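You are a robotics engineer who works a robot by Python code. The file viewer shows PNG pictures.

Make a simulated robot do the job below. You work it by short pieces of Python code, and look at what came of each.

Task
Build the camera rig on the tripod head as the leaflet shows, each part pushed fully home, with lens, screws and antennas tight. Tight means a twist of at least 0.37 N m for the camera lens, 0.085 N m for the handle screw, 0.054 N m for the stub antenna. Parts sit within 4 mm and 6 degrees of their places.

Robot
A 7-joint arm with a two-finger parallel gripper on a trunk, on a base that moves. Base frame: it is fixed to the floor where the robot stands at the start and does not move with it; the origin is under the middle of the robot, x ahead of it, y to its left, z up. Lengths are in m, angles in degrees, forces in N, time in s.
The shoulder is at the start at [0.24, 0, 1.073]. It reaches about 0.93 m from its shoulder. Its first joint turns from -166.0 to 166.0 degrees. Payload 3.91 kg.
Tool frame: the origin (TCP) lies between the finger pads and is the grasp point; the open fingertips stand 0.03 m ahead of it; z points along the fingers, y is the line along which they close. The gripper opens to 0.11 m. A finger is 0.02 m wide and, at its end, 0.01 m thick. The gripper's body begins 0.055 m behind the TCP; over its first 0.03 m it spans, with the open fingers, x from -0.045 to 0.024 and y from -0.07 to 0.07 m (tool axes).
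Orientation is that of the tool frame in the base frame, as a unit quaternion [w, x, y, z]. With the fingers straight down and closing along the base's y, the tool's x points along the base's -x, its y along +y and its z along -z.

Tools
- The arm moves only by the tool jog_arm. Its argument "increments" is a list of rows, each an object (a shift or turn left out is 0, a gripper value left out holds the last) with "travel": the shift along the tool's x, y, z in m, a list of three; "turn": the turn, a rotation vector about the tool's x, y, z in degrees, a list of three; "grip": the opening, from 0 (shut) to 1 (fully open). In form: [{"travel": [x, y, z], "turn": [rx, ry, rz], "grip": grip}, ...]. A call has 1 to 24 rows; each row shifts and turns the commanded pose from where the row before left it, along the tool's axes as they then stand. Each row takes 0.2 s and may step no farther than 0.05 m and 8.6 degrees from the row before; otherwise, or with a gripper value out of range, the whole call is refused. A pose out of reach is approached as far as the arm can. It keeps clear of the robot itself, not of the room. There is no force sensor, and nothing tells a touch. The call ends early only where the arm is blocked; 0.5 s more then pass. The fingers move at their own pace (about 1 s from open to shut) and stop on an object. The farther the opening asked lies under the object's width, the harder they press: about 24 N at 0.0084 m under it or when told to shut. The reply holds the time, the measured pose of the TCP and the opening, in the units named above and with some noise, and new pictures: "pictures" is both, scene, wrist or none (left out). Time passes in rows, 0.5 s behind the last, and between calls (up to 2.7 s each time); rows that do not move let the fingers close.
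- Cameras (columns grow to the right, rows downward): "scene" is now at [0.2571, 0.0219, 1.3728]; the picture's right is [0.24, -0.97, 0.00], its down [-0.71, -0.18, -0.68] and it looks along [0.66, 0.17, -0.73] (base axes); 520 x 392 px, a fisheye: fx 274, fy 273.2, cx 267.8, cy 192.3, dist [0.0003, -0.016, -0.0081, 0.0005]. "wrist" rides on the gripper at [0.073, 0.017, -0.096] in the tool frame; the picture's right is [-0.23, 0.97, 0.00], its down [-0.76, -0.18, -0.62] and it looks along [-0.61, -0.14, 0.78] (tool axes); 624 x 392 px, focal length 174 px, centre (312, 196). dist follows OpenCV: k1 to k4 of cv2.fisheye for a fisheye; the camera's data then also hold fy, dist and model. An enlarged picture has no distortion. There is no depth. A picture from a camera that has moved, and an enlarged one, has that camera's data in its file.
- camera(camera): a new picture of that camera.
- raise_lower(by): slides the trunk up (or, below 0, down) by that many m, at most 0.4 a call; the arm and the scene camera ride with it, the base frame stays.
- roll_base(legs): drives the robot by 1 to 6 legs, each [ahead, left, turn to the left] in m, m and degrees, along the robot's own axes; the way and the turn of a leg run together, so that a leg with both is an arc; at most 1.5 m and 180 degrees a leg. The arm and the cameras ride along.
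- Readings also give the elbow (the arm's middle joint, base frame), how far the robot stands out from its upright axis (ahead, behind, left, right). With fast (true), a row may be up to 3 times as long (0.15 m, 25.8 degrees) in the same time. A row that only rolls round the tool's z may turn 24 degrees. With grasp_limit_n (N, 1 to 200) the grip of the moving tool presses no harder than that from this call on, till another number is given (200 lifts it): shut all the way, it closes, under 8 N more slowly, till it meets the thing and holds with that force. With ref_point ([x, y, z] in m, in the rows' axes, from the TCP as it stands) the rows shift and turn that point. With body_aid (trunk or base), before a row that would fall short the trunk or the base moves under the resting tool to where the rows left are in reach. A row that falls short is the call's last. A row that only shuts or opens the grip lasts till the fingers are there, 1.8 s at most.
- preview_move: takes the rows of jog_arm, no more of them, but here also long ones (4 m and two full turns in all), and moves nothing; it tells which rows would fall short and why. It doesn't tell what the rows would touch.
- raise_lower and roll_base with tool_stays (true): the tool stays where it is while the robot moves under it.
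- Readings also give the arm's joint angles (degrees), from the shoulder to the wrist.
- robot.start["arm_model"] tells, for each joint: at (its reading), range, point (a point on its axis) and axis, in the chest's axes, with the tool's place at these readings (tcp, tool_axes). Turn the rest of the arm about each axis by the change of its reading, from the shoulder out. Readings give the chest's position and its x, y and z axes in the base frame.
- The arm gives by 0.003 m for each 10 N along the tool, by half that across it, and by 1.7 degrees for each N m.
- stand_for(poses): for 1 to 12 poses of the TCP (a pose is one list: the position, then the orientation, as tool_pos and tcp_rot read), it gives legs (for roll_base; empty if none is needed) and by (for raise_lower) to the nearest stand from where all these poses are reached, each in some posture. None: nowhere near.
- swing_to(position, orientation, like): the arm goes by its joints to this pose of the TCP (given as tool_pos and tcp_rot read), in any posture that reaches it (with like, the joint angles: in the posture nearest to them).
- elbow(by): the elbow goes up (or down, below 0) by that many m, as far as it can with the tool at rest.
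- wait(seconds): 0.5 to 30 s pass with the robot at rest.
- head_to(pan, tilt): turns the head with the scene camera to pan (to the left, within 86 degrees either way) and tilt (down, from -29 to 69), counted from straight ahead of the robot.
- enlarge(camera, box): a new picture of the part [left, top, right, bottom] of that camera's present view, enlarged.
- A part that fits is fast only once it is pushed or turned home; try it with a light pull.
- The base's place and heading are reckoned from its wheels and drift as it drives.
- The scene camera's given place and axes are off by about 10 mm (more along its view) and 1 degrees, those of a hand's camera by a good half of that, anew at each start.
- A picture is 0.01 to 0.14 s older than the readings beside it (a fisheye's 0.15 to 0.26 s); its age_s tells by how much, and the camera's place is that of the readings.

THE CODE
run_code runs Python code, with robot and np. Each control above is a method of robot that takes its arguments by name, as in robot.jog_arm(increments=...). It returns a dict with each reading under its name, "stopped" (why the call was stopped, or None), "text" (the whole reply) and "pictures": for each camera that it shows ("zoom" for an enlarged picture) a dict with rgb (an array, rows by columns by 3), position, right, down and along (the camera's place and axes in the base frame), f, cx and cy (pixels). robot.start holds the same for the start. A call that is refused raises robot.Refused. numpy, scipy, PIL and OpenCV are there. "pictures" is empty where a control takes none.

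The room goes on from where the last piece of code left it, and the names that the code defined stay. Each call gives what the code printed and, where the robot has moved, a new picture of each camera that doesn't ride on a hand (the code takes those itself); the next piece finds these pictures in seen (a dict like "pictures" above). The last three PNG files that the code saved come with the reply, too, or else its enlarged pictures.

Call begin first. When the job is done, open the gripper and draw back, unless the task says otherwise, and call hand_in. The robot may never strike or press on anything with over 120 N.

Request:
begin()

```text
The code runs in /workdir/runs/start0.
t: 0.0
tool_pos: [0.4168, 0.2486, 1.0513]
tcp_rot: [0.0, -0.001, 1.0, 0.0]
gripper_width: 0.1101
joint angles: [-116.4, 89.6, 55.5, 132.1, 65.5, 115.2, 158.9]
elbow: [0.1064, 0.3344, 1.0909]
trunk travel left (down, up): [-0.588, 0.094]
robot x, y, heading: [-0.0002, -0.0005, -0.1]
stands out: [0.463, 0.34, 0.405, 0.34]
chest position: [0.139, 0.0005, 1.0731]
chest axes: [[1.0, 0.0, 0.0], [0.0, 1.0, 0.0], [0.0, 0.0, 1.0]]
head pan, tilt: [14.1, 47.2]
at 0 s; pictures: scene
```

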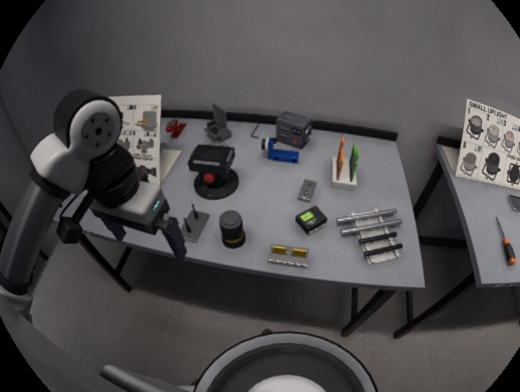

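```python
print({k:v for k,v in robot.start.items() if k!='pictures'})
print(robot.start['pictures'].keys())
for k,p in robot.start['pictures'].items(): print(k,{a:b for a,b in p.items() if a!='rgb'})
r=robot.enlarge(camera='scene',box=[150,90,290,230])
r=robot.enlarge(camera='scene',box=[240,90,420,230])
r=robot.enlarge(camera='scene',box=[170,180,420,290])
```

```text
{'stopped': None, 'text': 't: 0.0\ntool_pos: [0.4168, 0.2486, 1.0513]\ntcp_rot: [0.0, -0.001, 1.0, 0.0]\ngripper_width: 0.1101\njoint angles: [-116.4, 89.6, 55.5, 132.1, 65.5, 115.2, 158.9]\nelbow: [0.1064, 0.3344, 1.0909]\ntrunk travel left (down, up): [-0.588, 0.094]\nrobot x, y, heading: [-0.0002, -0.0005, -0.1]\nstands out: [0.463, 0.34, 0.405, 0.34]\nchest position: [0.139, 0.0005, 1.0731]\nchest axes: [[1.0, 0.0, 0.0], [0.0, 1.0, 0.0], [0.0, 0.0, 1.0]]\nhead pan, tilt: [14.1, 47.2]', 't': 0.0, 'tool_pos': [0.4168, 0.2486, 1.0513], 'tcp_rot': [0.0, -0.001, 1.0, 0.0], 'gripper_width': 0.1101, 'joint angles': [-116.4, 89.6, 55.5, 132.1, 65.5, 115.2, 158.9], 'elbow': [0.1064, 0.3344, 1.0909], 'trunk travel left (down, up)': [-0.588, 0.094], 'robot x, y, heading': [-0.0002, -0.0005, -0.1], 'stands out': [0.463, 0.34, 0.405, 0.34], 'chest position': [0.139, 0.0005, 1.0731], 'chest axes': [[1.0, 0.0, 0.0], [0.0, 1.0, 0.0], [0.0, 0.0, 1.0]], 'head pan, tilt': [14.1, 47.2], 'arm_model': {'at': [-116.45, 89.58, 55.46, 132.14, 65.52, 115.16, 158.89], 'range': [[-164.0, 164.0], [-66.0, 124.0], [-147.0, 147.0], [2.0, 147.0], [-164.0, 164.0], [-115.0, 115.0], [-172.0, 172.0]], 'point': [[0.1, 0.0, 0.1], [0.1, 0.0, 0.0], [0.0519, 0.0967, -0.0008], [-0.0344, 0.3354, 0.0174], [0.0687, 0.33, 0.0796], [0.2754, 0.2502, 0.1837], [0.2754, 0.2502, 0.1137]], 'axis': [[0.0, 0.0, -1.0], [0.8953, 0.4454, 0.0], [-0.4454, 0.8953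, -0.0072], [0.5103, 0.2472, -0.8237], [0.8443, -0.326, 0.4252], [0.3602, 0.9329, 0.0], [0.0, 0.0, -1.0]], 'slides': [False, False, False, False, False, False, False], 'tcp': [0.2754, 0.2502, -0.0213], 'tool_axes': [[-1.0, 0.0001, 0.0], [0.0001, 1.0, 0.0], [0.0, 0.0, -1.0]]}}
dict_keys(['scene', 'wrist'])
scene {'position': array([0.2571, 0.0219, 1.3728]), 'right': array([ 0.2438, -0.9698,  0.    ]), 'down': array([-0.7117, -0.1789, -0.6794]), 'along': array([ 0.6589,  0.1656, -0.7338]), 'f': 274.0, 'cx': 267.8, 'cy': 192.3, 'fy': 273.2, 'dist': array([ 0.0003, -0.016 , -0.0081,  0.0005]), 'model': 'fisheye', 'age_s': 0.247}
wrist {'position': array([0.3426, 0.2673, 1.147 ]), 'right': array([2.289e-01, 9.734e-01, 2.000e-04]), 'down': array([ 0.7616, -0.1791,  0.6228]), 'along': array([ 0.6063, -0.1423, -0.7823]), 'f': 174.4, 'cx': 312.0, 'cy': 196.0, 'age_s': 0.045}
at 0 s; pictures: 002_zoom.png, 003_zoom.png, 004_zoom.png
```

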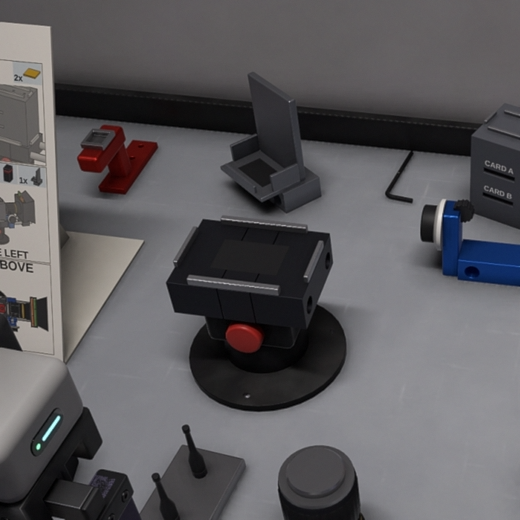

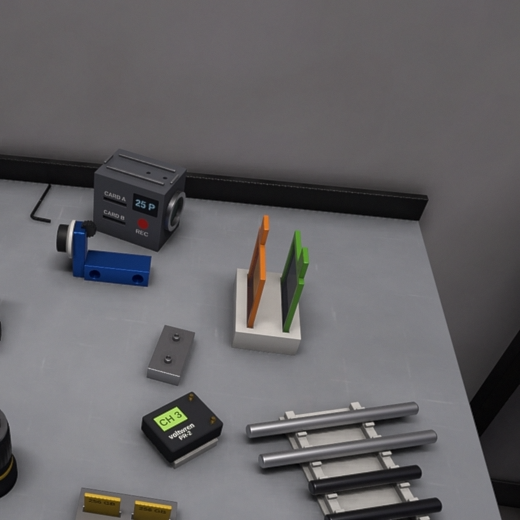

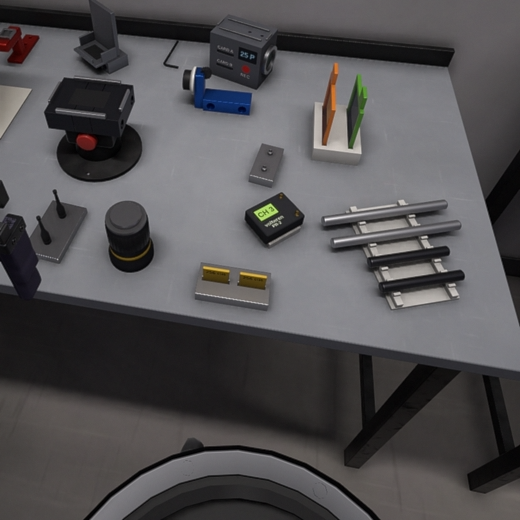

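```python
from PIL import Image
import cv2, os
def save(p,name,scale=1):
    im=Image.fromarray(np.asarray(p['rgb']).astype(np.uint8))
    if scale!=1: im=im.resize((int(im.width*scale),int(im.height*scale)),Image.LANCZOS)
    im.save(name)
r=robot.camera(camera='wrist'); save(r['pictures']['wrist'],'w.png',2)
print(r['text'])
r=robot.enlarge(camera='scene',box=[60,70,200,210]); save(r['pictures']['zoom'],'z.png')
print({a:b for a,b in r['pictures']['zoom'].items() if a!='rgb'}, r['pictures']['zoom']['rgb'].shape)
print(os.listdir('.'))
```

```text
taken
{'position': array([0.2571, 0.0219, 1.3728]), 'right': array([ 0.2438, -0.9698,  0.    ]), 'down': array([-0.7117, -0.1789, -0.6794]), 'along': array([ 0.6589,  0.1656, -0.7338]), 'f': 637.1, 'cx': 681.0, 'cy': 434.7, 'age_s': 0.247} (520, 520, 3)
['now.json', '.link', '.new', '.mark', 'w.png', '.shown', 'z.png', 'printed.txt', 'pics']
at 0 s; pictures: w.png, z.png
```

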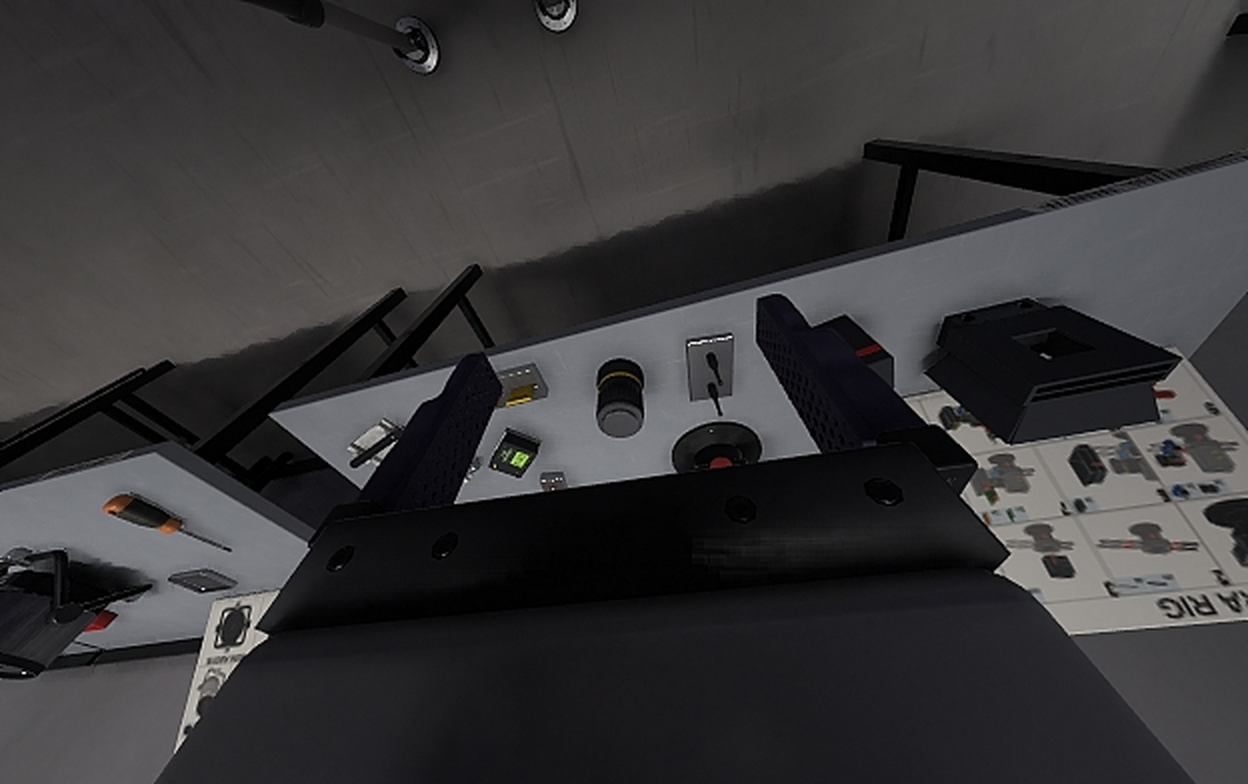

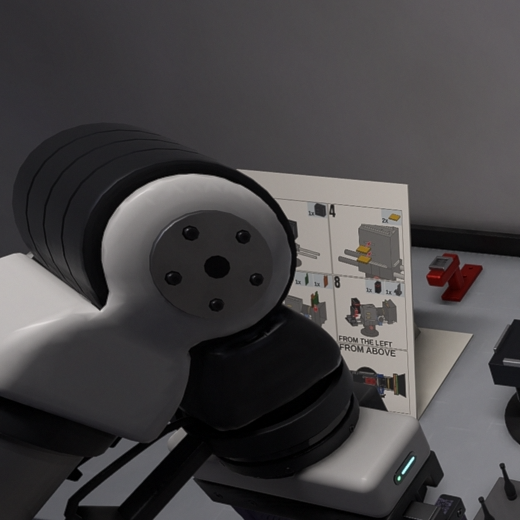

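```python
lib = r'''
import numpy as np, cv2, os, json
from PIL import Image, ImageDraw
from scipy.spatial.transform import Rotation as Rot
np.set_printoptions(precision=4,suppress=True,linewidth=160)
def q2R(q): return Rot.from_quat([q[1],q[2],q[3],q[0]]).as_matrix()
def R2q(R):
    q=Rot.from_matrix(R).as_quat(); return [float(q[3]),float(q[0]),float(q[1]),float(q[2])]
def rv(v): return Rot.from_rotvec(np.radians(np.array(v,float))).as_matrix()
def Rx(a): return rv([a,0,0])
def Ry(a): return rv([0,a,0])
def Rz(a): return rv([0,0,a])
def A(*a): return np.array(a,float)
def nrm(v): v=np.array(v,float); return v/np.linalg.norm(v)
def save(p,name,scale=1):
    im=Image.fromarray(np.asarray(p['rgb'] if isinstance(p,dict) else p).astype(np.uint8))
    if scale!=1: im=im.resize((int(im.width*scale),int(im.height*scale)),Image.LANCZOS)
    im.save(name)
def ray(p,u,v):
    fy=p.get('fy',p['f'])
    x=(u-p['cx'])/p['f']; y=(v-p['cy'])/fy
    if p.get('model')=='fisheye':
        td=np.hypot(x,y); k=p['dist']; th=td
        for _ in range(20):
            th=td/(1+k[0]*th**2+k[1]*th**4+k[2]*th**6+k[3]*th**8)
        s=np.tan(th)/td if td>1e-9 else 1
        x*=s;y*=s
    d=x*np.array(p['right'])+y*np.array(p['down'])+np.array(p['along'])
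    return np.array(p['position'],float),d/np.linalg.norm(d)
def proj(p,X):
    d=np.array(X,float)-np.array(p['position'])
    x=d@np.array(p['right']);y=d@np.array(p['down']);z=d@np.array(p['along'])
    x=x/z;y=y/z
    if p.get('model')=='fisheye':
        r=np.hypot(x,y); th=np.arctan(r);k=p['dist']
        td=th*(1+k[0]*th**2+k[1]*th**4+k[2]*th**6+k[3]*th**8)
        s=td/np.maximum(r,1e-9); x=x*s;y=y*s
    return np.stack([p['cx']+p['f']*x,p['cy']+p.get('fy',p['f'])*y],-1)
def onz(p,u,v,z):
    o,d=ray(p,u,v); return o+d*(z-o[2])/d[2]
def onplane(p,u,v,P,n):
    o,d=ray(p,u,v); n=np.array(n,float); return o+d*((np.array(P)-o)@n)/(d@n)
def tri(obs):
    M=np.zeros((3,3));b=np.zeros(3);rs=[]
    for p,u,v in obs:
        o,d=ray(p,u,v);Q=np.eye(3)-np.outer(d,d);M+=Q;b+=Q@o;rs.append((o,Q))
    X=np.linalg.solve(M,b)
    return X,[round(float(np.linalg.norm(Q@(X-o))*1000),2) for o,Q in rs]
'''
open('lib.py','w').write(lib); exec(lib)
S={}
def upd(r):
    if 'tool_pos' in r:
        S['p']=np.array(r['tool_pos']);S['R']=q2R(r['tcp_rot']);S['w']=r['gripper_width'];S['j']=r['joint angles'];S['r']=r
    return r
upd(robot.start)
def st(r=None):
    r=r or S['r']
    print('t',r['t'],'p',np.array(r['tool_pos']),'z',q2R(r['tcp_rot'])[:,2].round(3),'y',q2R(r['tcp_rot'])[:,1].round(3),'w',r['gripper_width'],'j',r['joint angles'],'stop',r['stopped'])
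r=robot.preview_move(increments=[{'travel':[0,-0.5,0]}]); print(r['text'])
r=upd(robot.jog_arm(increments=[{'travel':[0,-0.04,0]}]*12)); print(r['text'])
```

```text
would fall short: row 1 (row 1: joint 4 at its end (1 is at the shoulder); short by 0.351 m and 0.0 degrees; another posture of the arm reaches the last pose; with body_aid the robot looks for a place from which the rows are in reach)
t: 1.3
tool_pos: [0.4174, 0.0975, 1.052]
tcp_rot: [0.0, 0.0, 1.0, 0.002]
gripper_width: 0.1101
joint angles: [-111.2, 107.0, 50.1, 146.7, 47.6, 95.5, 136.2]
elbow: [0.1416, 0.3235, 1.2004]
out of reach, approached as far as the arm can: row 4 (row 4: joint 4 at its end (1 is at the shoulder); short by 0.006 m and 0.0 degrees)
joints allow a turn about the tool's z of: [50.0, 0.0]
trunk travel left (down, up): [-0.588, 0.094]
robot x, y, heading: [-0.0002, -0.0005, -0.1]
stands out: [0.469, 0.34, 0.404, 0.34]
chest position: [0.1389, 0.0006, 1.0728]
chest axes: [[1.0, 0.0001, 0.0002], [-0.0001, 1.0, -0.0002], [-0.0002, 0.0002, 1.0]]
head pan, tilt: [14.1, 47.2]
at 1 s; pictures: scene
```

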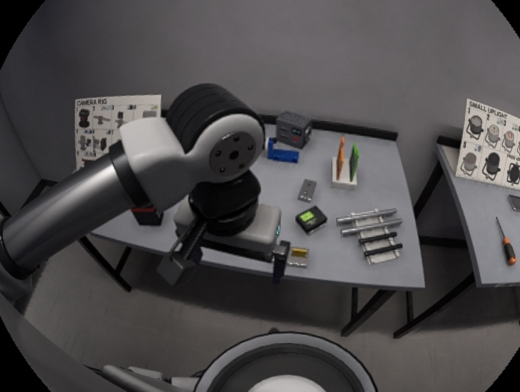

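```python
lib2=r'''
AM=robot.start['arm_model']
_at=np.array(AM['at']);_pt=np.array(AM['point']);_ax=np.array(AM['axis']);_ax/=np.linalg.norm(_ax,axis=1)[:,None];_rg=np.array(AM['range'])
def fk(j,full=False):
    R=np.eye(3);t=np.zeros(3);pts=[];axs=[]
    for i in range(7):
        pts.append(R@_pt[i]+t);axs.append(R@_ax[i])
        Ri=rv(_ax[i]*(j[i]-_at[i])); ti=_pt[i]-Ri@_pt[i]
        t=R@ti+t;R=R@Ri
    p=R@np.array(AM['tcp'])+t; Rt=R@np.array(AM['tool_axes']).T
    return (p,Rt,np.array(pts),np.array(axs)) if full else (p,Rt)
def rows_to(p0,R0,p1,R1,step=0.045,ang=8.0,grip=None,n=None):
    d=np.array(p1)-p0; rr=Rot.from_matrix(R0.T@R1).as_rotvec()
    if n is None: n=max(1,int(np.ceil(np.linalg.norm(d)/step-1e-9)),int(np.ceil(np.degrees(np.linalg.norm(rr))/ang-1e-9)))
    rows=[];R=R0.copy();dR=Rot.from_rotvec(rr/n).as_matrix()
    for i in range(n):
        row={'travel':[float(x) for x in R.T@d/n],'turn':[float(x) for x in np.degrees(rr/n)]}
        if grip is not None: row['grip']=float(grip)
        rows.append(row);R=R@dR
    return rows
def Rdown(yaw=0):
    return Rz(yaw)@np.array([[-1.,0,0],[0,1,0],[0,0,-1]])
'''
open('lib2.py','w').write(lib2); exec(lib2)
print(fk(S['j'])[0]+A(0.139,0,1.073), S['p'])
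print(np.linalg.norm(_pt[3]-_pt[1]),np.linalg.norm(_pt[5]-_pt[3]))
print(fk([0,0,0,0,0,0,0],True))
rows=rows_to(S['p'],S['R'],A(0.38,0.25,1.05),Rdown(0))+rows_to(A(0.38,0.25,1.05),Rdown(0),A(0.2,0.6,1.05),Rdown(30))
print(robot.preview_move(increments=rows)['text'])
```

```text
[0.4172 0.0977 1.0519] [0.4174 0.0975 1.052 ]
0.36174477190417004 0.3617882944485628
(array([ 0.1002, -0.0001, -0.9251]), array([[-1.    ,  0.    ,  0.0003],
       [ 0.    ,  1.    , -0.0001],
       [-0.0003, -0.0001, -1.    ]]), array([[ 0.1   ,  0.    ,  0.1   ],
       [ 0.1   ,  0.    ,  0.    ],
       [ 0.1   , -0.    , -0.108 ],
       [ 0.1353,  0.    , -0.36  ],
       [ 0.1001, -0.    , -0.4753],
       [ 0.1001, -0.0001, -0.7201],
       [ 0.1001, -0.0001, -0.7901]]), array([[ 0.    ,  0.    , -1.    ],
       [-0.    , -1.    ,  0.    ],
       [ 0.0001, -0.    , -1.    ],
       [ 0.    , -1.    ,  0.    ],
       [ 0.0002, -0.0001, -1.    ],
       [ 0.0001, -1.    ,  0.0001],
       [ 0.0003, -0.0001, -1.    ]]))
would fall short: row 3, 4, 5, 6, 7, 8, 9, 10, 11, 12, 13 (row 3: the arm would meet the robot's body; short by 0.017 m and 0.0 degrees; another posture of the arm reaches the last pose; with body_aid the robot looks for a place from which the rows are in reach)
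at 1 s; pictures: scene
```

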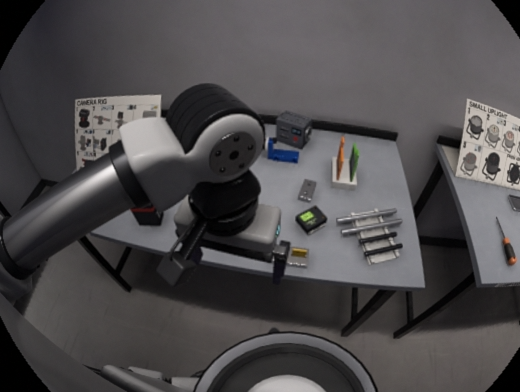

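```python
rows=rows_to(S['p'],S['R'],A(0.42,0.25,1.05),Rdown(0))+rows_to(A(0.42,0.25,1.05),Rdown(0),A(0.3,0.62,1.05),Rdown(30))
t=robot.preview_move(increments=rows)['text'];print(t)
if 'short' not in t:
    r=upd(robot.jog_arm(increments=rows)); st(r)
```

```text
would fall short: row 5, 6, 7, 8, 9, 10, 11, 12, 13 (row 5: the arm would meet the robot's body; short by 0.033 m and 3.0 degrees; another posture of the arm reaches the last pose; with body_aid the robot looks for a place from which the rows are in reach)
at 1 s; pictures: scene
```

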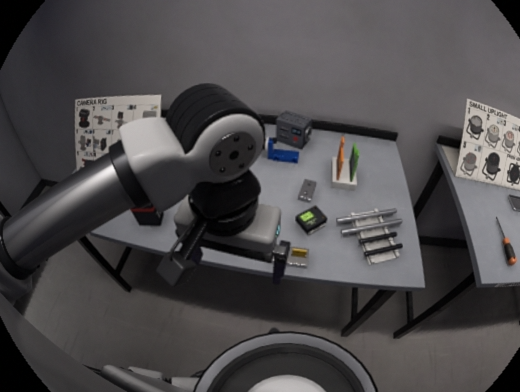

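```python
ps=robot.start['pictures']['scene'];pw=robot.start['pictures']['wrist']
print(tri([(ps,230,218),(pw,310,210)]))
print(tri([(ps,424,287),(pw,271/2,408/2)]))
for n,(u,v) in dict(fr=(424,287),br=(396,139),head=(215,182),leafbr=(160,183),leaftr=(161,95),fl=(185,260)).items(): print(n,onz(ps,u,v,0.75))
lib3=r'''
def jac(j):
    p,R,pts,axs=fk(j,True)
    J=np.zeros((6,7))
    for i in range(7): J[:3,i]=np.cross(axs[i],p-pts[i]);J[3:,i]=axs[i]*0.3
    return p,R,J
def ik(p,R,j0,iters=80,center=0.0):
    j=np.array(j0,float);mid=_rg.mean(1);half=(_rg[:,1]-_rg[:,0])/2
    for it in range(iters):
        pc,Rc,J=jac(j)
        e=np.r_[p-pc,Rot.from_matrix(R@Rc.T).as_rotvec()*0.3]
        if np.linalg.norm(e)<1e-5 and (center==0 or it>iters-10): break
        Jp=J.T@np.linalg.inv(J@J.T+1e-4*np.eye(6))
        dq=Jp@e
        if center and it<iters-15:
            u=(j-mid)/half
            dq+= -(np.eye(7)-Jp@J)@(u**5/half*100)*center
        m=np.abs(dq).max()
        if m>0.3:dq*=0.3/m
        j=np.clip(j+np.degrees(dq),_rg[:,0],_rg[:,1])
    pc,Rc=fk(j);e=np.r_[p-pc,Rot.from_matrix(R@Rc.T).as_rotvec()*0.3]
    return j,np.linalg.norm(e)
def chest():
    r=S['r'];return np.array(r['chest position']),np.array(r['chest axes']).T
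def ikw(p,R,j0,center=0.3,c=None):
    cp,cR=c or chest()
    return ik(cR.T@(np.array(p)-cp),cR.T@R,j0,center=center)
def margin(j): return float(np.min(np.minimum(j-_rg[:,0],_rg[:,1]-j)))
def iks(p,R,n=24,c=None,seed=0):
    rng=np.random.default_rng(seed);out=[]
    for k in range(n):
        j0=rng.uniform(_rg[:,0]*0.7,_rg[:,1]*0.7);j0[3]=rng.uniform(40,120);j0[1]=rng.uniform(20,100)
        j,e=ikw(p,R,j0,c=c)
        if e<5e-4 and not any(np.abs(j-o).max()<25 for o in out): out.append(j)
    return sorted(out,key=lambda j:-margin(j))
def elbow_of(j,c=None):
    cp,cR=c or chest(); return cp+cR@fk(j,True)[2][3]
'''
open('lib3.py','w').write(lib3); exec(lib3)
for P,R in [(A(0.3,0.62,1.05),Rdown(30)),(A(0.35,-0.45,1.05),Rdown(-30)),(A(0.8,0.0,0.85),Rdown(0)),(A(0.8,0.0,0.85),Rdown(180))]:
    print(P)
    for j in iks(P,R): print('  ',j.round(0),round(margin(j)),elbow_of(j))
```

```text
(array([0.6099, 0.202 , 0.8594]), [4.8, 4.8])
(array([ 0.5619, -0.3127,  0.7669]), [11.28, 11.28])
fr [ 0.5835 -0.3248  0.75  ]
br [ 1.2482 -0.2891  0.75  ]
head [0.8189 0.3402 0.75  ]
leafbr [0.7691 0.5266 0.75  ]
leaftr [1.3718 0.8962 0.75  ]
fl [0.5272 0.3143 0.75  ]
[0.3  0.62 1.05]
   [-51. 107. -86.  64. -77. 101. -93.] 14 [0.4279 0.2903 1.1785]
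   [-118.  106.   85.   64.   78.  102. -158.] 13 [0.1099 0.3225 1.1758]
   [ -51.  105.  -83.   64.  101. -103.   87.] 12 [0.4288 0.2928 1.17  ]
   [-117.  105.   83.   64. -100. -103.   22.] 12 [0.1097 0.3247 1.1684]
[ 0.35 -0.45  1.05]
   [ 21. 107.  76. 104.  70.  99.  81.] 16 [ 0.546  -0.154   1.1853]
   [  21.  106.   75.  104. -109. -100.  -99.] 15 [ 0.547  -0.156   1.1797]
   [ 131.  104.  -74.  104.  108. -102.    7.] 13 [ 0.0393 -0.2844  1.1718]
   [ 130.  102.  -72.  104.  -74.  104. -172.] 0 [ 0.0405 -0.2895  1.1584]
[0.8  0.   0.85]
   [  45.   92.  -95.   89.  -88.   85. -135.] 30 [ 0.5198 -0.2271  1.0838]
   [-44.  92.  95.  89.  88.  85. 135.] 30 [0.5203 0.2277 1.0838]
   [ 45.  90. -93.  89.  90. -87.  45.] 28 [ 0.5195 -0.2277  1.0729]
   [-45.  90.  93.  89. -90. -87. -45.] 28 [0.5199 0.2284 1.0724]
[0.8  0.   0.85]
   [ 45.  92. -95.  89. -87.  85.  45.] 30 [ 0.5199 -0.2269  1.0853]
   [-44.  92.  95.  89.  88.  85. -45.] 30 [0.5203 0.2276 1.0848]
   [-45.  90.  93.  89. -90. -87. 135.] 28 [0.5199 0.2284 1.0721]
   [  45.   90.  -93.   89.   90.  -87. -135.] 28 [ 0.5194 -0.2278  1.0719]
at 1 s; pictures: none, as the robot has not moved
```

```python
try:
    r=upd(robot.swing_to(position=[0.38,-0.42,1.05],orientation=R2q(Rdown(-30)),like=[125,104,-74,104,108,-102,7])); st(r)
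except robot.Refused as e: print(e)
r=upd(robot.head_to(pan=35,tilt=35))
```

```text
it found no way there; nothing moved
at 3 s; pictures: scene
```

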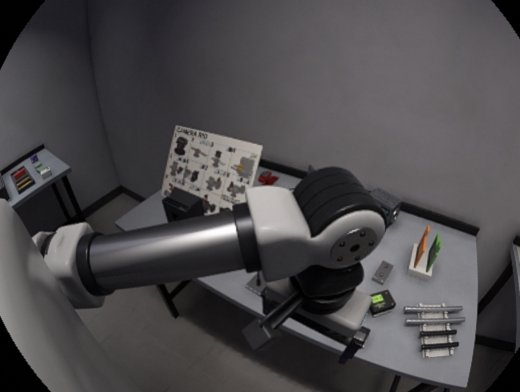

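```python
r=robot.enlarge(camera='scene',box=[160,115,270,225])
for P,R in [(A(0.5,-0.4,1.05),Rdown(-30)),(A(0.5,-0.4,1.05),Rdown(-60)),(A(0.45,-0.45,1.0),Rdown(-90))]:
    rows=rows_to(S['p'],S['R'],A(0.55,0.1,1.05),Rdown(0))+rows_to(A(0.55,0.1,1.05),Rdown(0),P,R)
    print(len(rows),robot.preview_move(increments=rows[:24])['text'])
```

```text
15 every row is in reach
15 every row is in reach
16 every row is in reach
at 3 s; pictures: scene, 017_zoom.png
```

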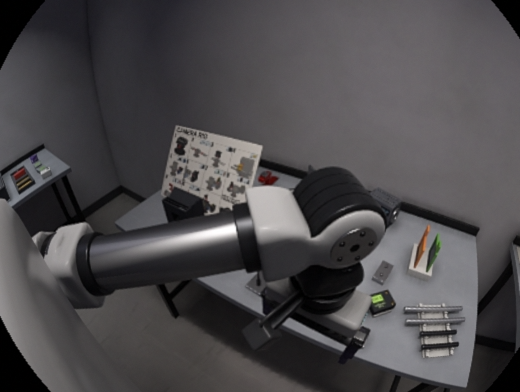

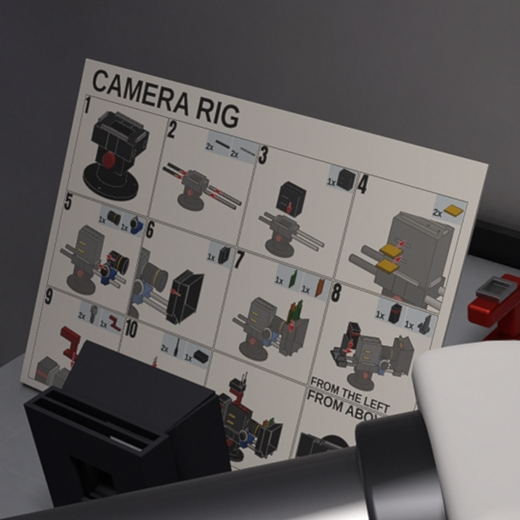

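```python
P,R=(A(0.45,-0.45,1.03),Rdown(-90))
rows=rows_to(S['p'],S['R'],A(0.55,0.1,1.05),Rdown(0))+rows_to(A(0.55,0.1,1.05),Rdown(0),P,R)
r=upd(robot.jog_arm(increments=rows)); st(r); print(r['elbow'])
r=robot.enlarge(camera='scene',box=[160,120,270,230])
```

```text
t 6.2 p [ 0.4478 -0.4514  1.0342] z [ 0.003  0.006 -1.   ] y [ 1.    -0.004  0.003] w 0.1101 j [13.4, 108.2, 81.2, 98.4, 70.6, 95.8, 156.0] stop None
[0.5637, -0.1155, 1.1928]
at 6 s; pictures: scene, 023_zoom.png
```

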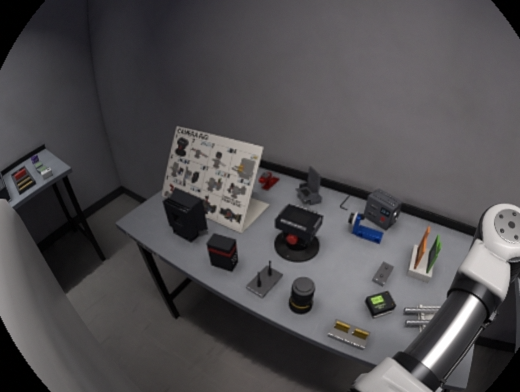

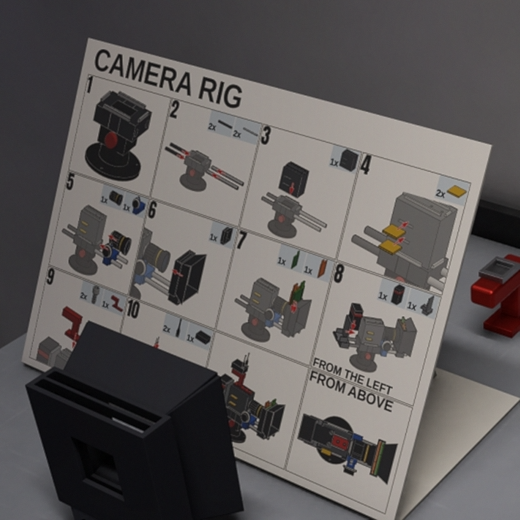

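```python
def zoom(cam,box):
    r=robot.enlarge(camera=cam,box=[int(round(b)) for b in box]); return r['pictures']['zoom']
z1=zoom('scene',[165,130,220,185]);z2=zoom('scene',[208,140,263,195]);z3=zoom('scene',[195,175,250,230])
print(z1['f'],z1['rgb'].shape)
save(z1,'a.png',2);save(z2,'b.png',2);save(z3,'c.png',2)
```

```text
1939.8 (520, 520, 3)
at 6 s; pictures: a.png, b.png, c.png
```

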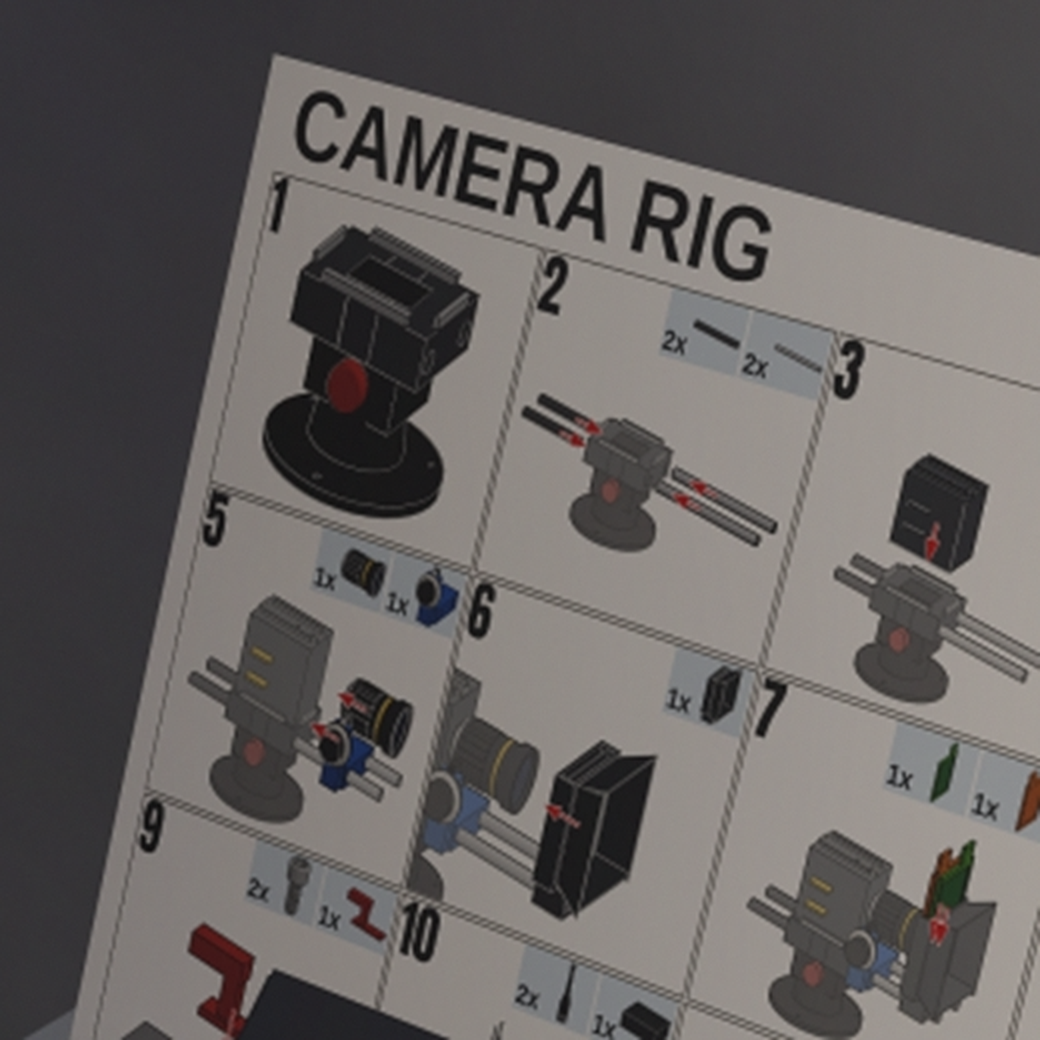

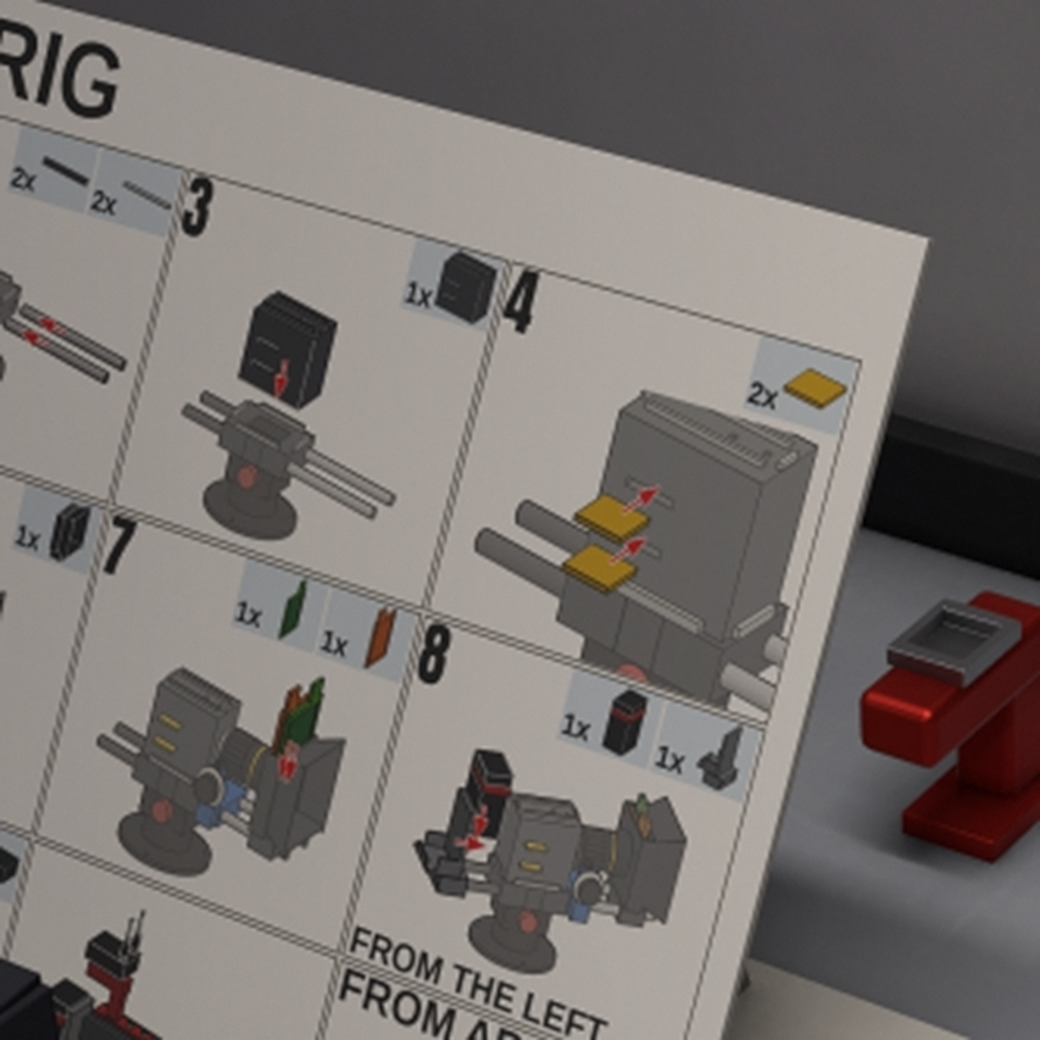

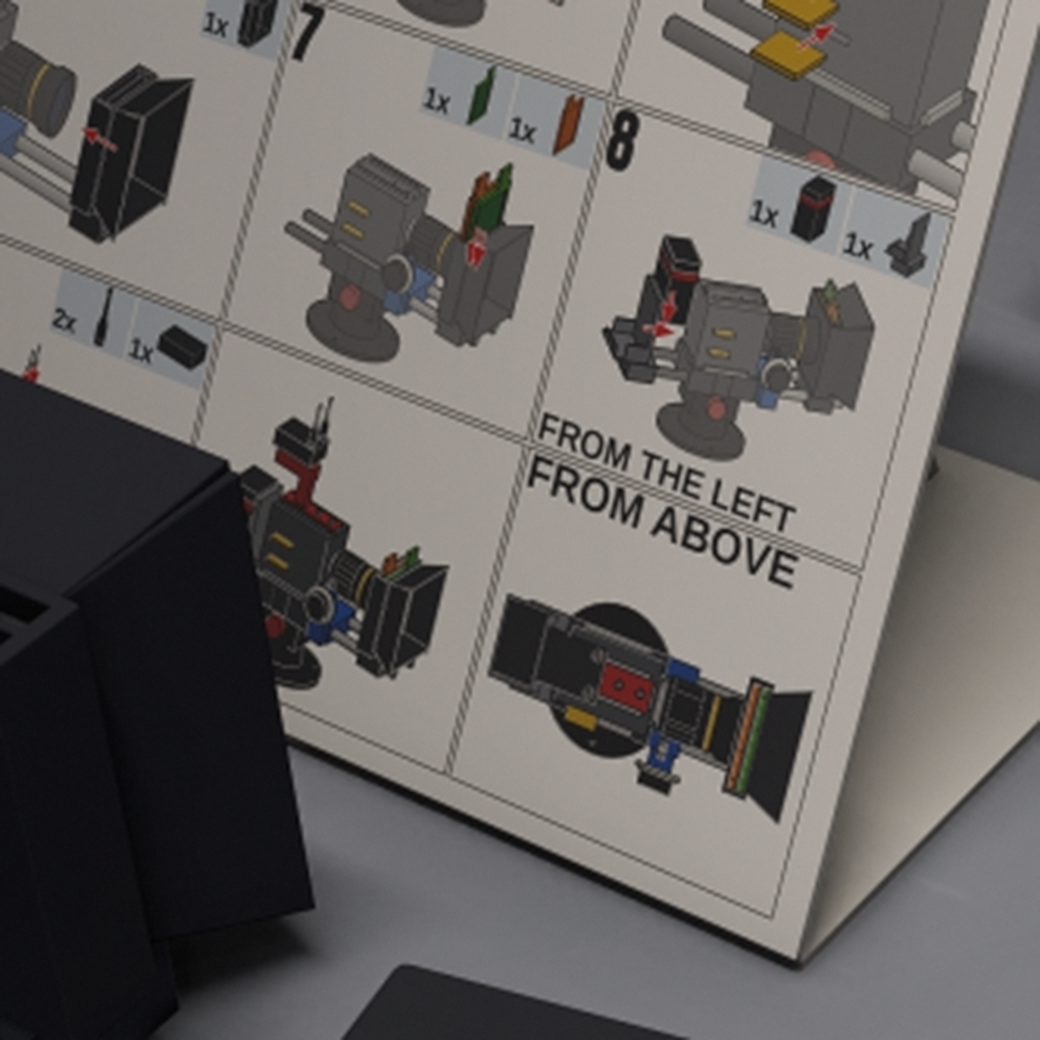

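```python
import time
def mosaic(ims,name,cols=2,scale=1):
    ims=[np.asarray(i['rgb'] if isinstance(i,dict) else i) for i in ims]
    h=max(i.shape[0] for i in ims);w=max(i.shape[1] for i in ims);rows=(len(ims)+cols-1)//cols
    M=np.zeros((rows*h,cols*w,3),np.uint8)
    for k,i in enumerate(ims): M[(k//cols)*h:(k//cols)*h+i.shape[0],(k%cols)*w:(k%cols)*w+i.shape[1]]=i
    save(M,name,scale)
def gam(p,g=0.6):
    a=np.asarray(p['rgb'] if isinstance(p,dict) else p)/255.
    return (a**g*255).astype(np.uint8)
def zc(cam,u,v,s): return zoom(cam,[u-s/2,v-s/2,u+s/2,v+s/2])
zs=[zc('scene',u,v,s) for u,v,s in [(187,215,64),(223,252,50),(265,278,50),(298,232,70),(302,295,50),(348,333,50),(380,303,44),(382,272,40),(383,208,54),(365,227,50),(310,187,50),(268,182,40)]]
mosaic([gam(z) for z in zs[:4]],'a.png');mosaic([gam(z) for z in zs[4:8]],'b.png');mosaic([gam(z) for z in zs[8:]],'c.png')
```

```text
at 6 s; pictures: a.png, b.png, c.png
```

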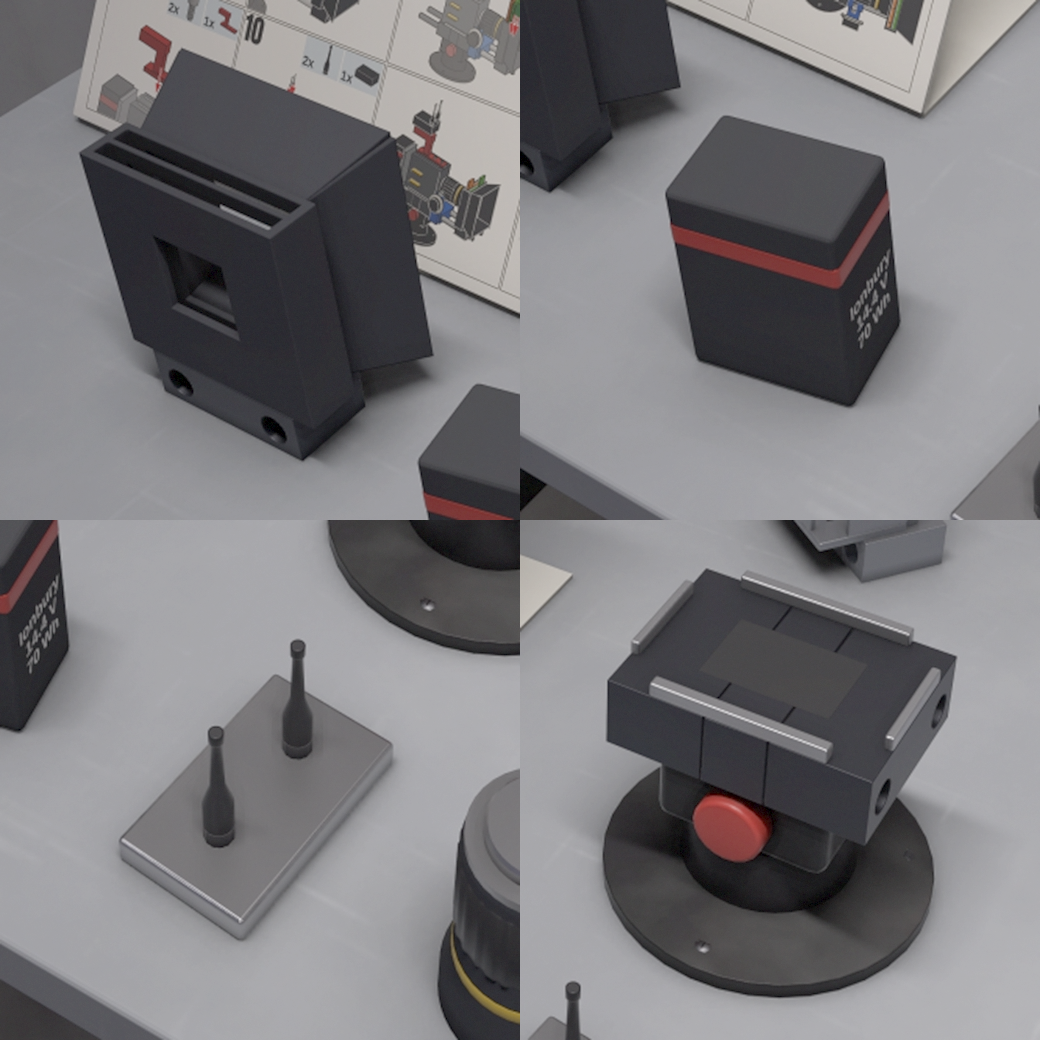

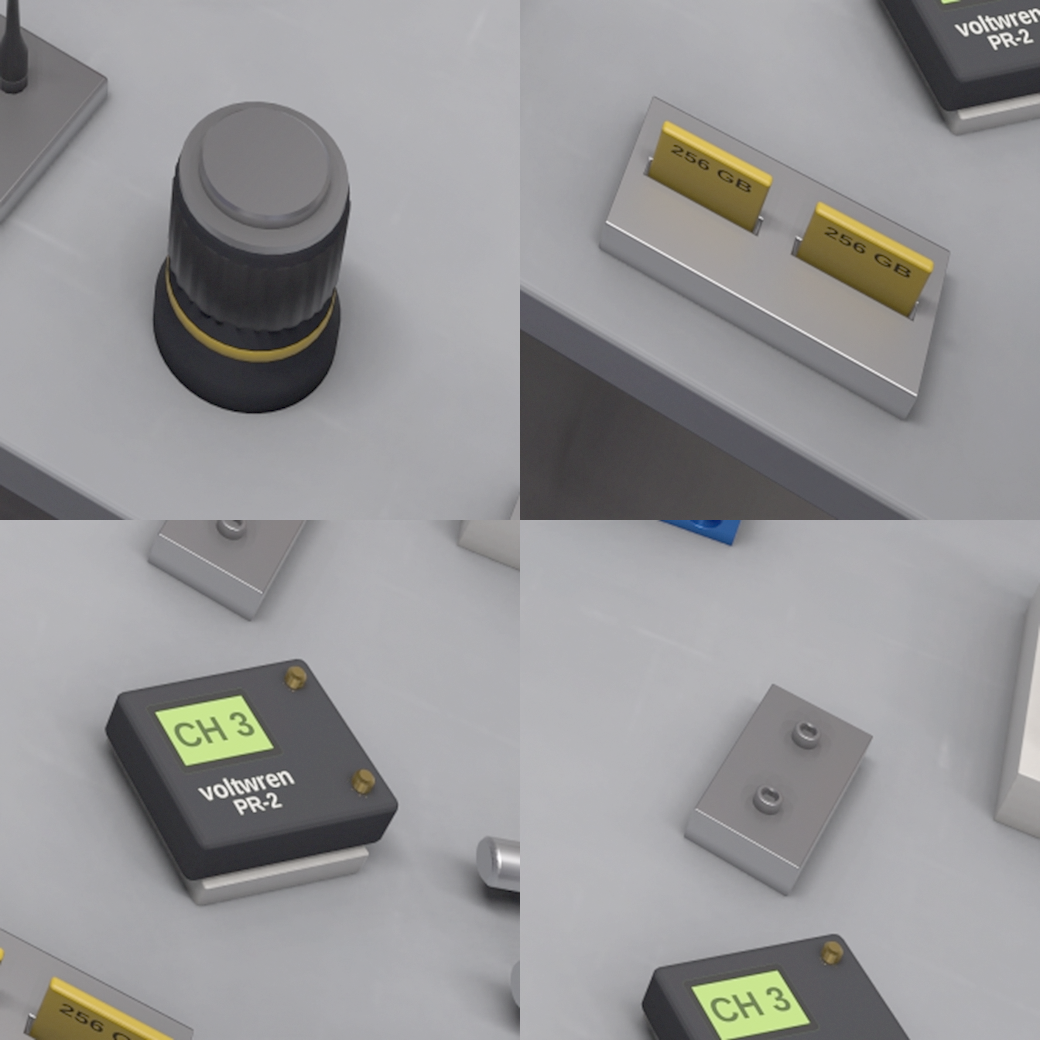

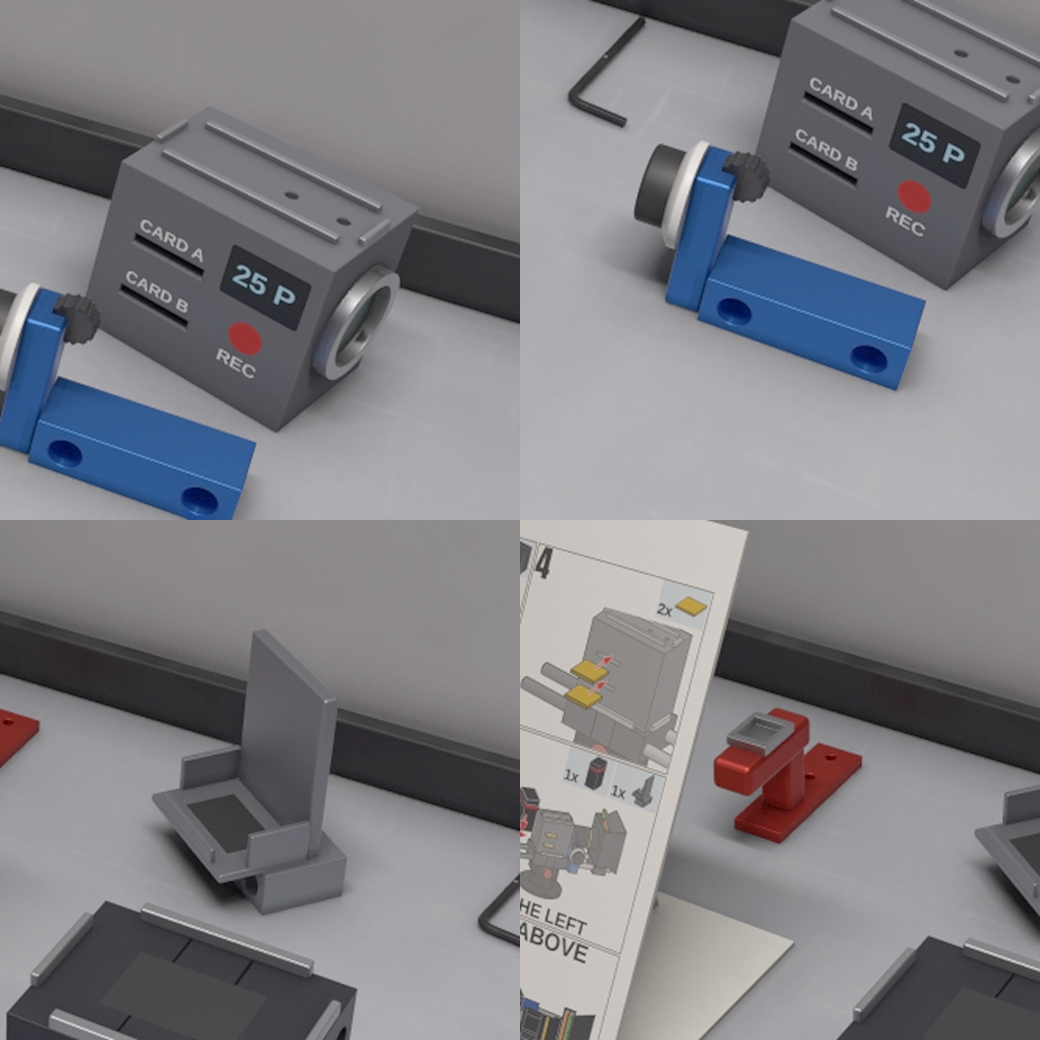

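```python
t0=time.time()
ps_=[];qs_=[]
for i in range(8):
    r=upd(robot.wait(seconds=0.5));ps_.append(r['tool_pos']);qs_.append(r['tcp_rot']);print(r['tool_pos'],r['tcp_rot'],r['gripper_width'],r['joint angles'],r['chest position'],r['robot x, y, heading'])
print(time.time()-t0)
t0=time.time()
for i in range(3):
    p=robot.camera(camera='wrist')['pictures']['wrist'];print({a:b for a,b in p.items() if a!='rgb'})
print(time.time()-t0);t0=time.time()
z=zoom('wrist',[200,100,400,300]);print(z['rgb'].shape,{a:b for a,b in z.items() if a!='rgb'})
z=zoom('wrist',[200,100,304,165]);print(z['rgb'].shape,{a:b for a,b in z.items() if a!='rgb'})
z=zoom('wrist',[0,0,312,196]);print(z['rgb'].shape,{a:b for a,b in z.items() if a!='rgb'})
print(time.time()-t0)
save(p,'a.png')
print(open('now.json').read()[:600])
```

```text
[0.4477, -0.4513, 1.0345] [0.002, 0.708, 0.707, 0.0] 0.1101 [13.3, 108.3, 81.1, 98.6, 70.7, 95.6, 155.8] [0.1388, 0.0006, 1.0748] [-0.0002, -0.0005, -0.1]
[0.4478, -0.4512, 1.0345] [0.002, 0.708, 0.707, 0.0] 0.1101 [13.2, 108.3, 81.1, 98.6, 70.7, 95.6, 155.8] [0.1388, 0.0006, 1.0748] [-0.0002, -0.0005, -0.1]
[0.4478, -0.4512, 1.0345] [0.002, 0.708, 0.707, 0.0] 0.1101 [13.2, 108.3, 81.1, 98.6, 70.7, 95.6, 155.8] [0.1388, 0.0006, 1.0748] [-0.0002, -0.0005, -0.1]
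[0.4478, -0.4512, 1.0345] [0.002, 0.708, 0.707, 0.0] 0.1101 [13.2, 108.3, 81.1, 98.6, 70.7, 95.6, 155.8] [0.1388, 0.0006, 1.0748] [-0.0002, -0.0005, -0.1]
[0.4478, -0.4512, 1.0345] [0.002, 0.708, 0.707, 0.0] 0.1101 [13.2, 108.3, 81.1, 98.6, 70.7, 95.6, 155.8] [0.1388, 0.0006, 1.0748] [-0.0002, -0.0005, -0.1]
[0.4478, -0.4512, 1.0345] [0.002, 0.708, 0.707, 0.0] 0.1101 [13.2, 108.3, 81.1, 98.6, 70.7, 95.6, 155.8] [0.1388, 0.0006, 1.0748] [-0.0002, -0.0005, -0.1]
[0.4478, -0.4512, 1.0345] [0.002, 0.708, 0.707, 0.0] 0.1101 [13.2, 108.3, 81.1, 98.6, 70.7, 95.6, 155.8] [0.1388, 0.0006, 1.0748] [-0.0002, -0.0005, -0.1]
[0.4478, -0.4512, 1.0345] [0.002, 0.708, 0.707, 0.0] 0.1101 [13.2, 108.3, 81.1, 98.6, 70.7, 95.6, 155.8] [0.1388, 0.0006, 1.0748] [-0.0002, -0.0005, -0.1]
1.7691614627838135
{'position': array([ 0.4639, -0.3767,  1.1298]), 'right': array([ 0.9737, -0.2278,  0.0031]), 'down': array([-0.1799, -0.7607,  0.6237]), 'along': array([-0.1398, -0.6078, -0.7816]), 'f': 174.4, 'cx': 312.0, 'cy': 196.0, 'age_s': 0.039}
{'position': array([ 0.4639, -0.3767,  1.1298]), 'right': array([ 0.9737, -0.2278,  0.0031]), 'down': array([-0.1799, -0.7607,  0.6237]), 'along': array([-0.1398, -0.6078, -0.7816]), 'f': 174.4, 'cx': 312.0, 'cy': 196.0, 'age_s': 0.039}
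{'position': array([ 0.4639, -0.3767,  1.1298]), 'right': array([ 0.9737, -0.2278,  0.0031]), 'down': array([-0.1799, -0.7607,  0.6237]), 'along': array([-0.1398, -0.6078, -0.7816]), 'f': 174.4, 'cx': 312.0, 'cy': 196.0, 'age_s': 0.039}
1.7998952865600586
(392, 624, 3) {'position': array([ 0.4639, -0.3767,  1.1298]), 'right': array([ 0.9737, -0.2278,  0.0031]), 'down': array([-0.1799, -0.7607,  0.6237]), 'along': array([-0.1398, -0.6078, -0.7816]), 'f': 341.7, 'cx': 335.5, 'cy': 188.2, 'age_s': 0.039}
(392, 624, 3) {'position': array([ 0.4639, -0.3767,  1.1298]), 'right': array([ 0.9737, -0.2278,  0.0031]), 'down': array([-0.1799, -0.7607,  0.6237]), 'along': array([-0.1398, -0.6078, -0.7816]), 'f': 1046.2, 'cx': 672.0, 'cy': 577.0, 'age_s': 0.039}
(392, 624, 3) {'position': array([ 0.4639, -0.3767,  1.1298]), 'right': array([ 0.9737, -0.2278,  0.0031]), 'down': array([-0.1799, -0.7607,  0.6237]), 'along': array([-0.1398, -0.6078, -0.7816]), 'f': 348.7, 'cx': 624.0, 'cy': 392.0, 'age_s': 0.039}
1.3901300430297852
{"scene": "pics/024_scene"}
at 10 s; pictures: scene, a.png
```

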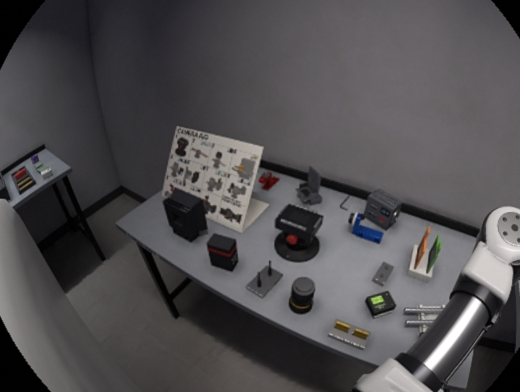

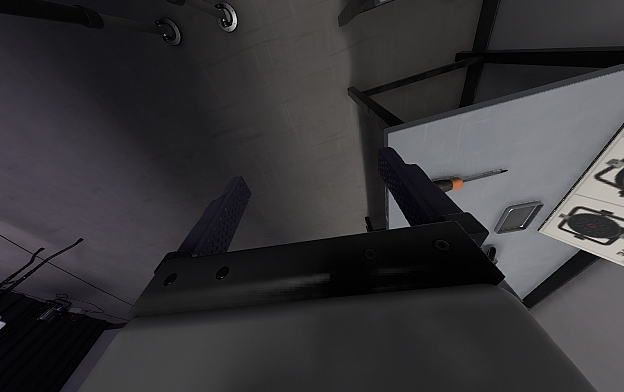

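```python
ps=seen['scene']
for n,(u,v) in dict(matte=(186,238),batt=(225,266),ant=(265,283),head=(297,248),lens=(301,305),cards=(348,336),rx=(380,308),screws=(382,274),cam=(382,222),ff=(366,236),bplate=(312,200),handle=(268,186),key=(345,205),filt=(421,268),leafBR=(244,227),leafBL=(163,196),tFL=(117,225),tfront=(300,345)).items(): print(n,onz(ps,u,v,0.75))
print(robot.stand_for(poses=[[1.1,0.55,0.8]+R2q(Rdown(0)),[0.62,0.7,0.85]+R2q(Rdown(0))]))
```

```text
matte [0.6241 0.6603 0.75  ]
batt [0.6137 0.4694 0.75  ]
ant [0.6328 0.3337 0.75  ]
head [0.8058 0.3299 0.75  ]
lens [0.6255 0.2096 0.75  ]
cards [0.6045 0.0565 0.75  ]
rx [0.7282 0.0113 0.75  ]
screws [0.8507 0.0476 0.75  ]
cam [1.0961 0.1231 0.75  ]
ff [0.9876 0.1531 0.75  ]
bplate [1.067  0.4126 0.75  ]
handle [1.049  0.6142 0.75  ]
key [1.1131 0.2869 0.75  ]
filt [ 0.942  -0.0702  0.75  ]
leafBR [0.7875 0.5341 0.75  ]
leafBL [0.7324 0.9366 0.75  ]
tFL [0.4926 0.9395 0.75  ]
tfront [0.5204 0.1494 0.75  ]
{'stopped': None, 'text': 'legs: [[0.375, 0.3, 0.0]]\nby: 0.0', 'legs': [[0.375, 0.3, 0.0]], 'by': 0.0, 'pictures': {}}
at 10 s; pictures: scene
```

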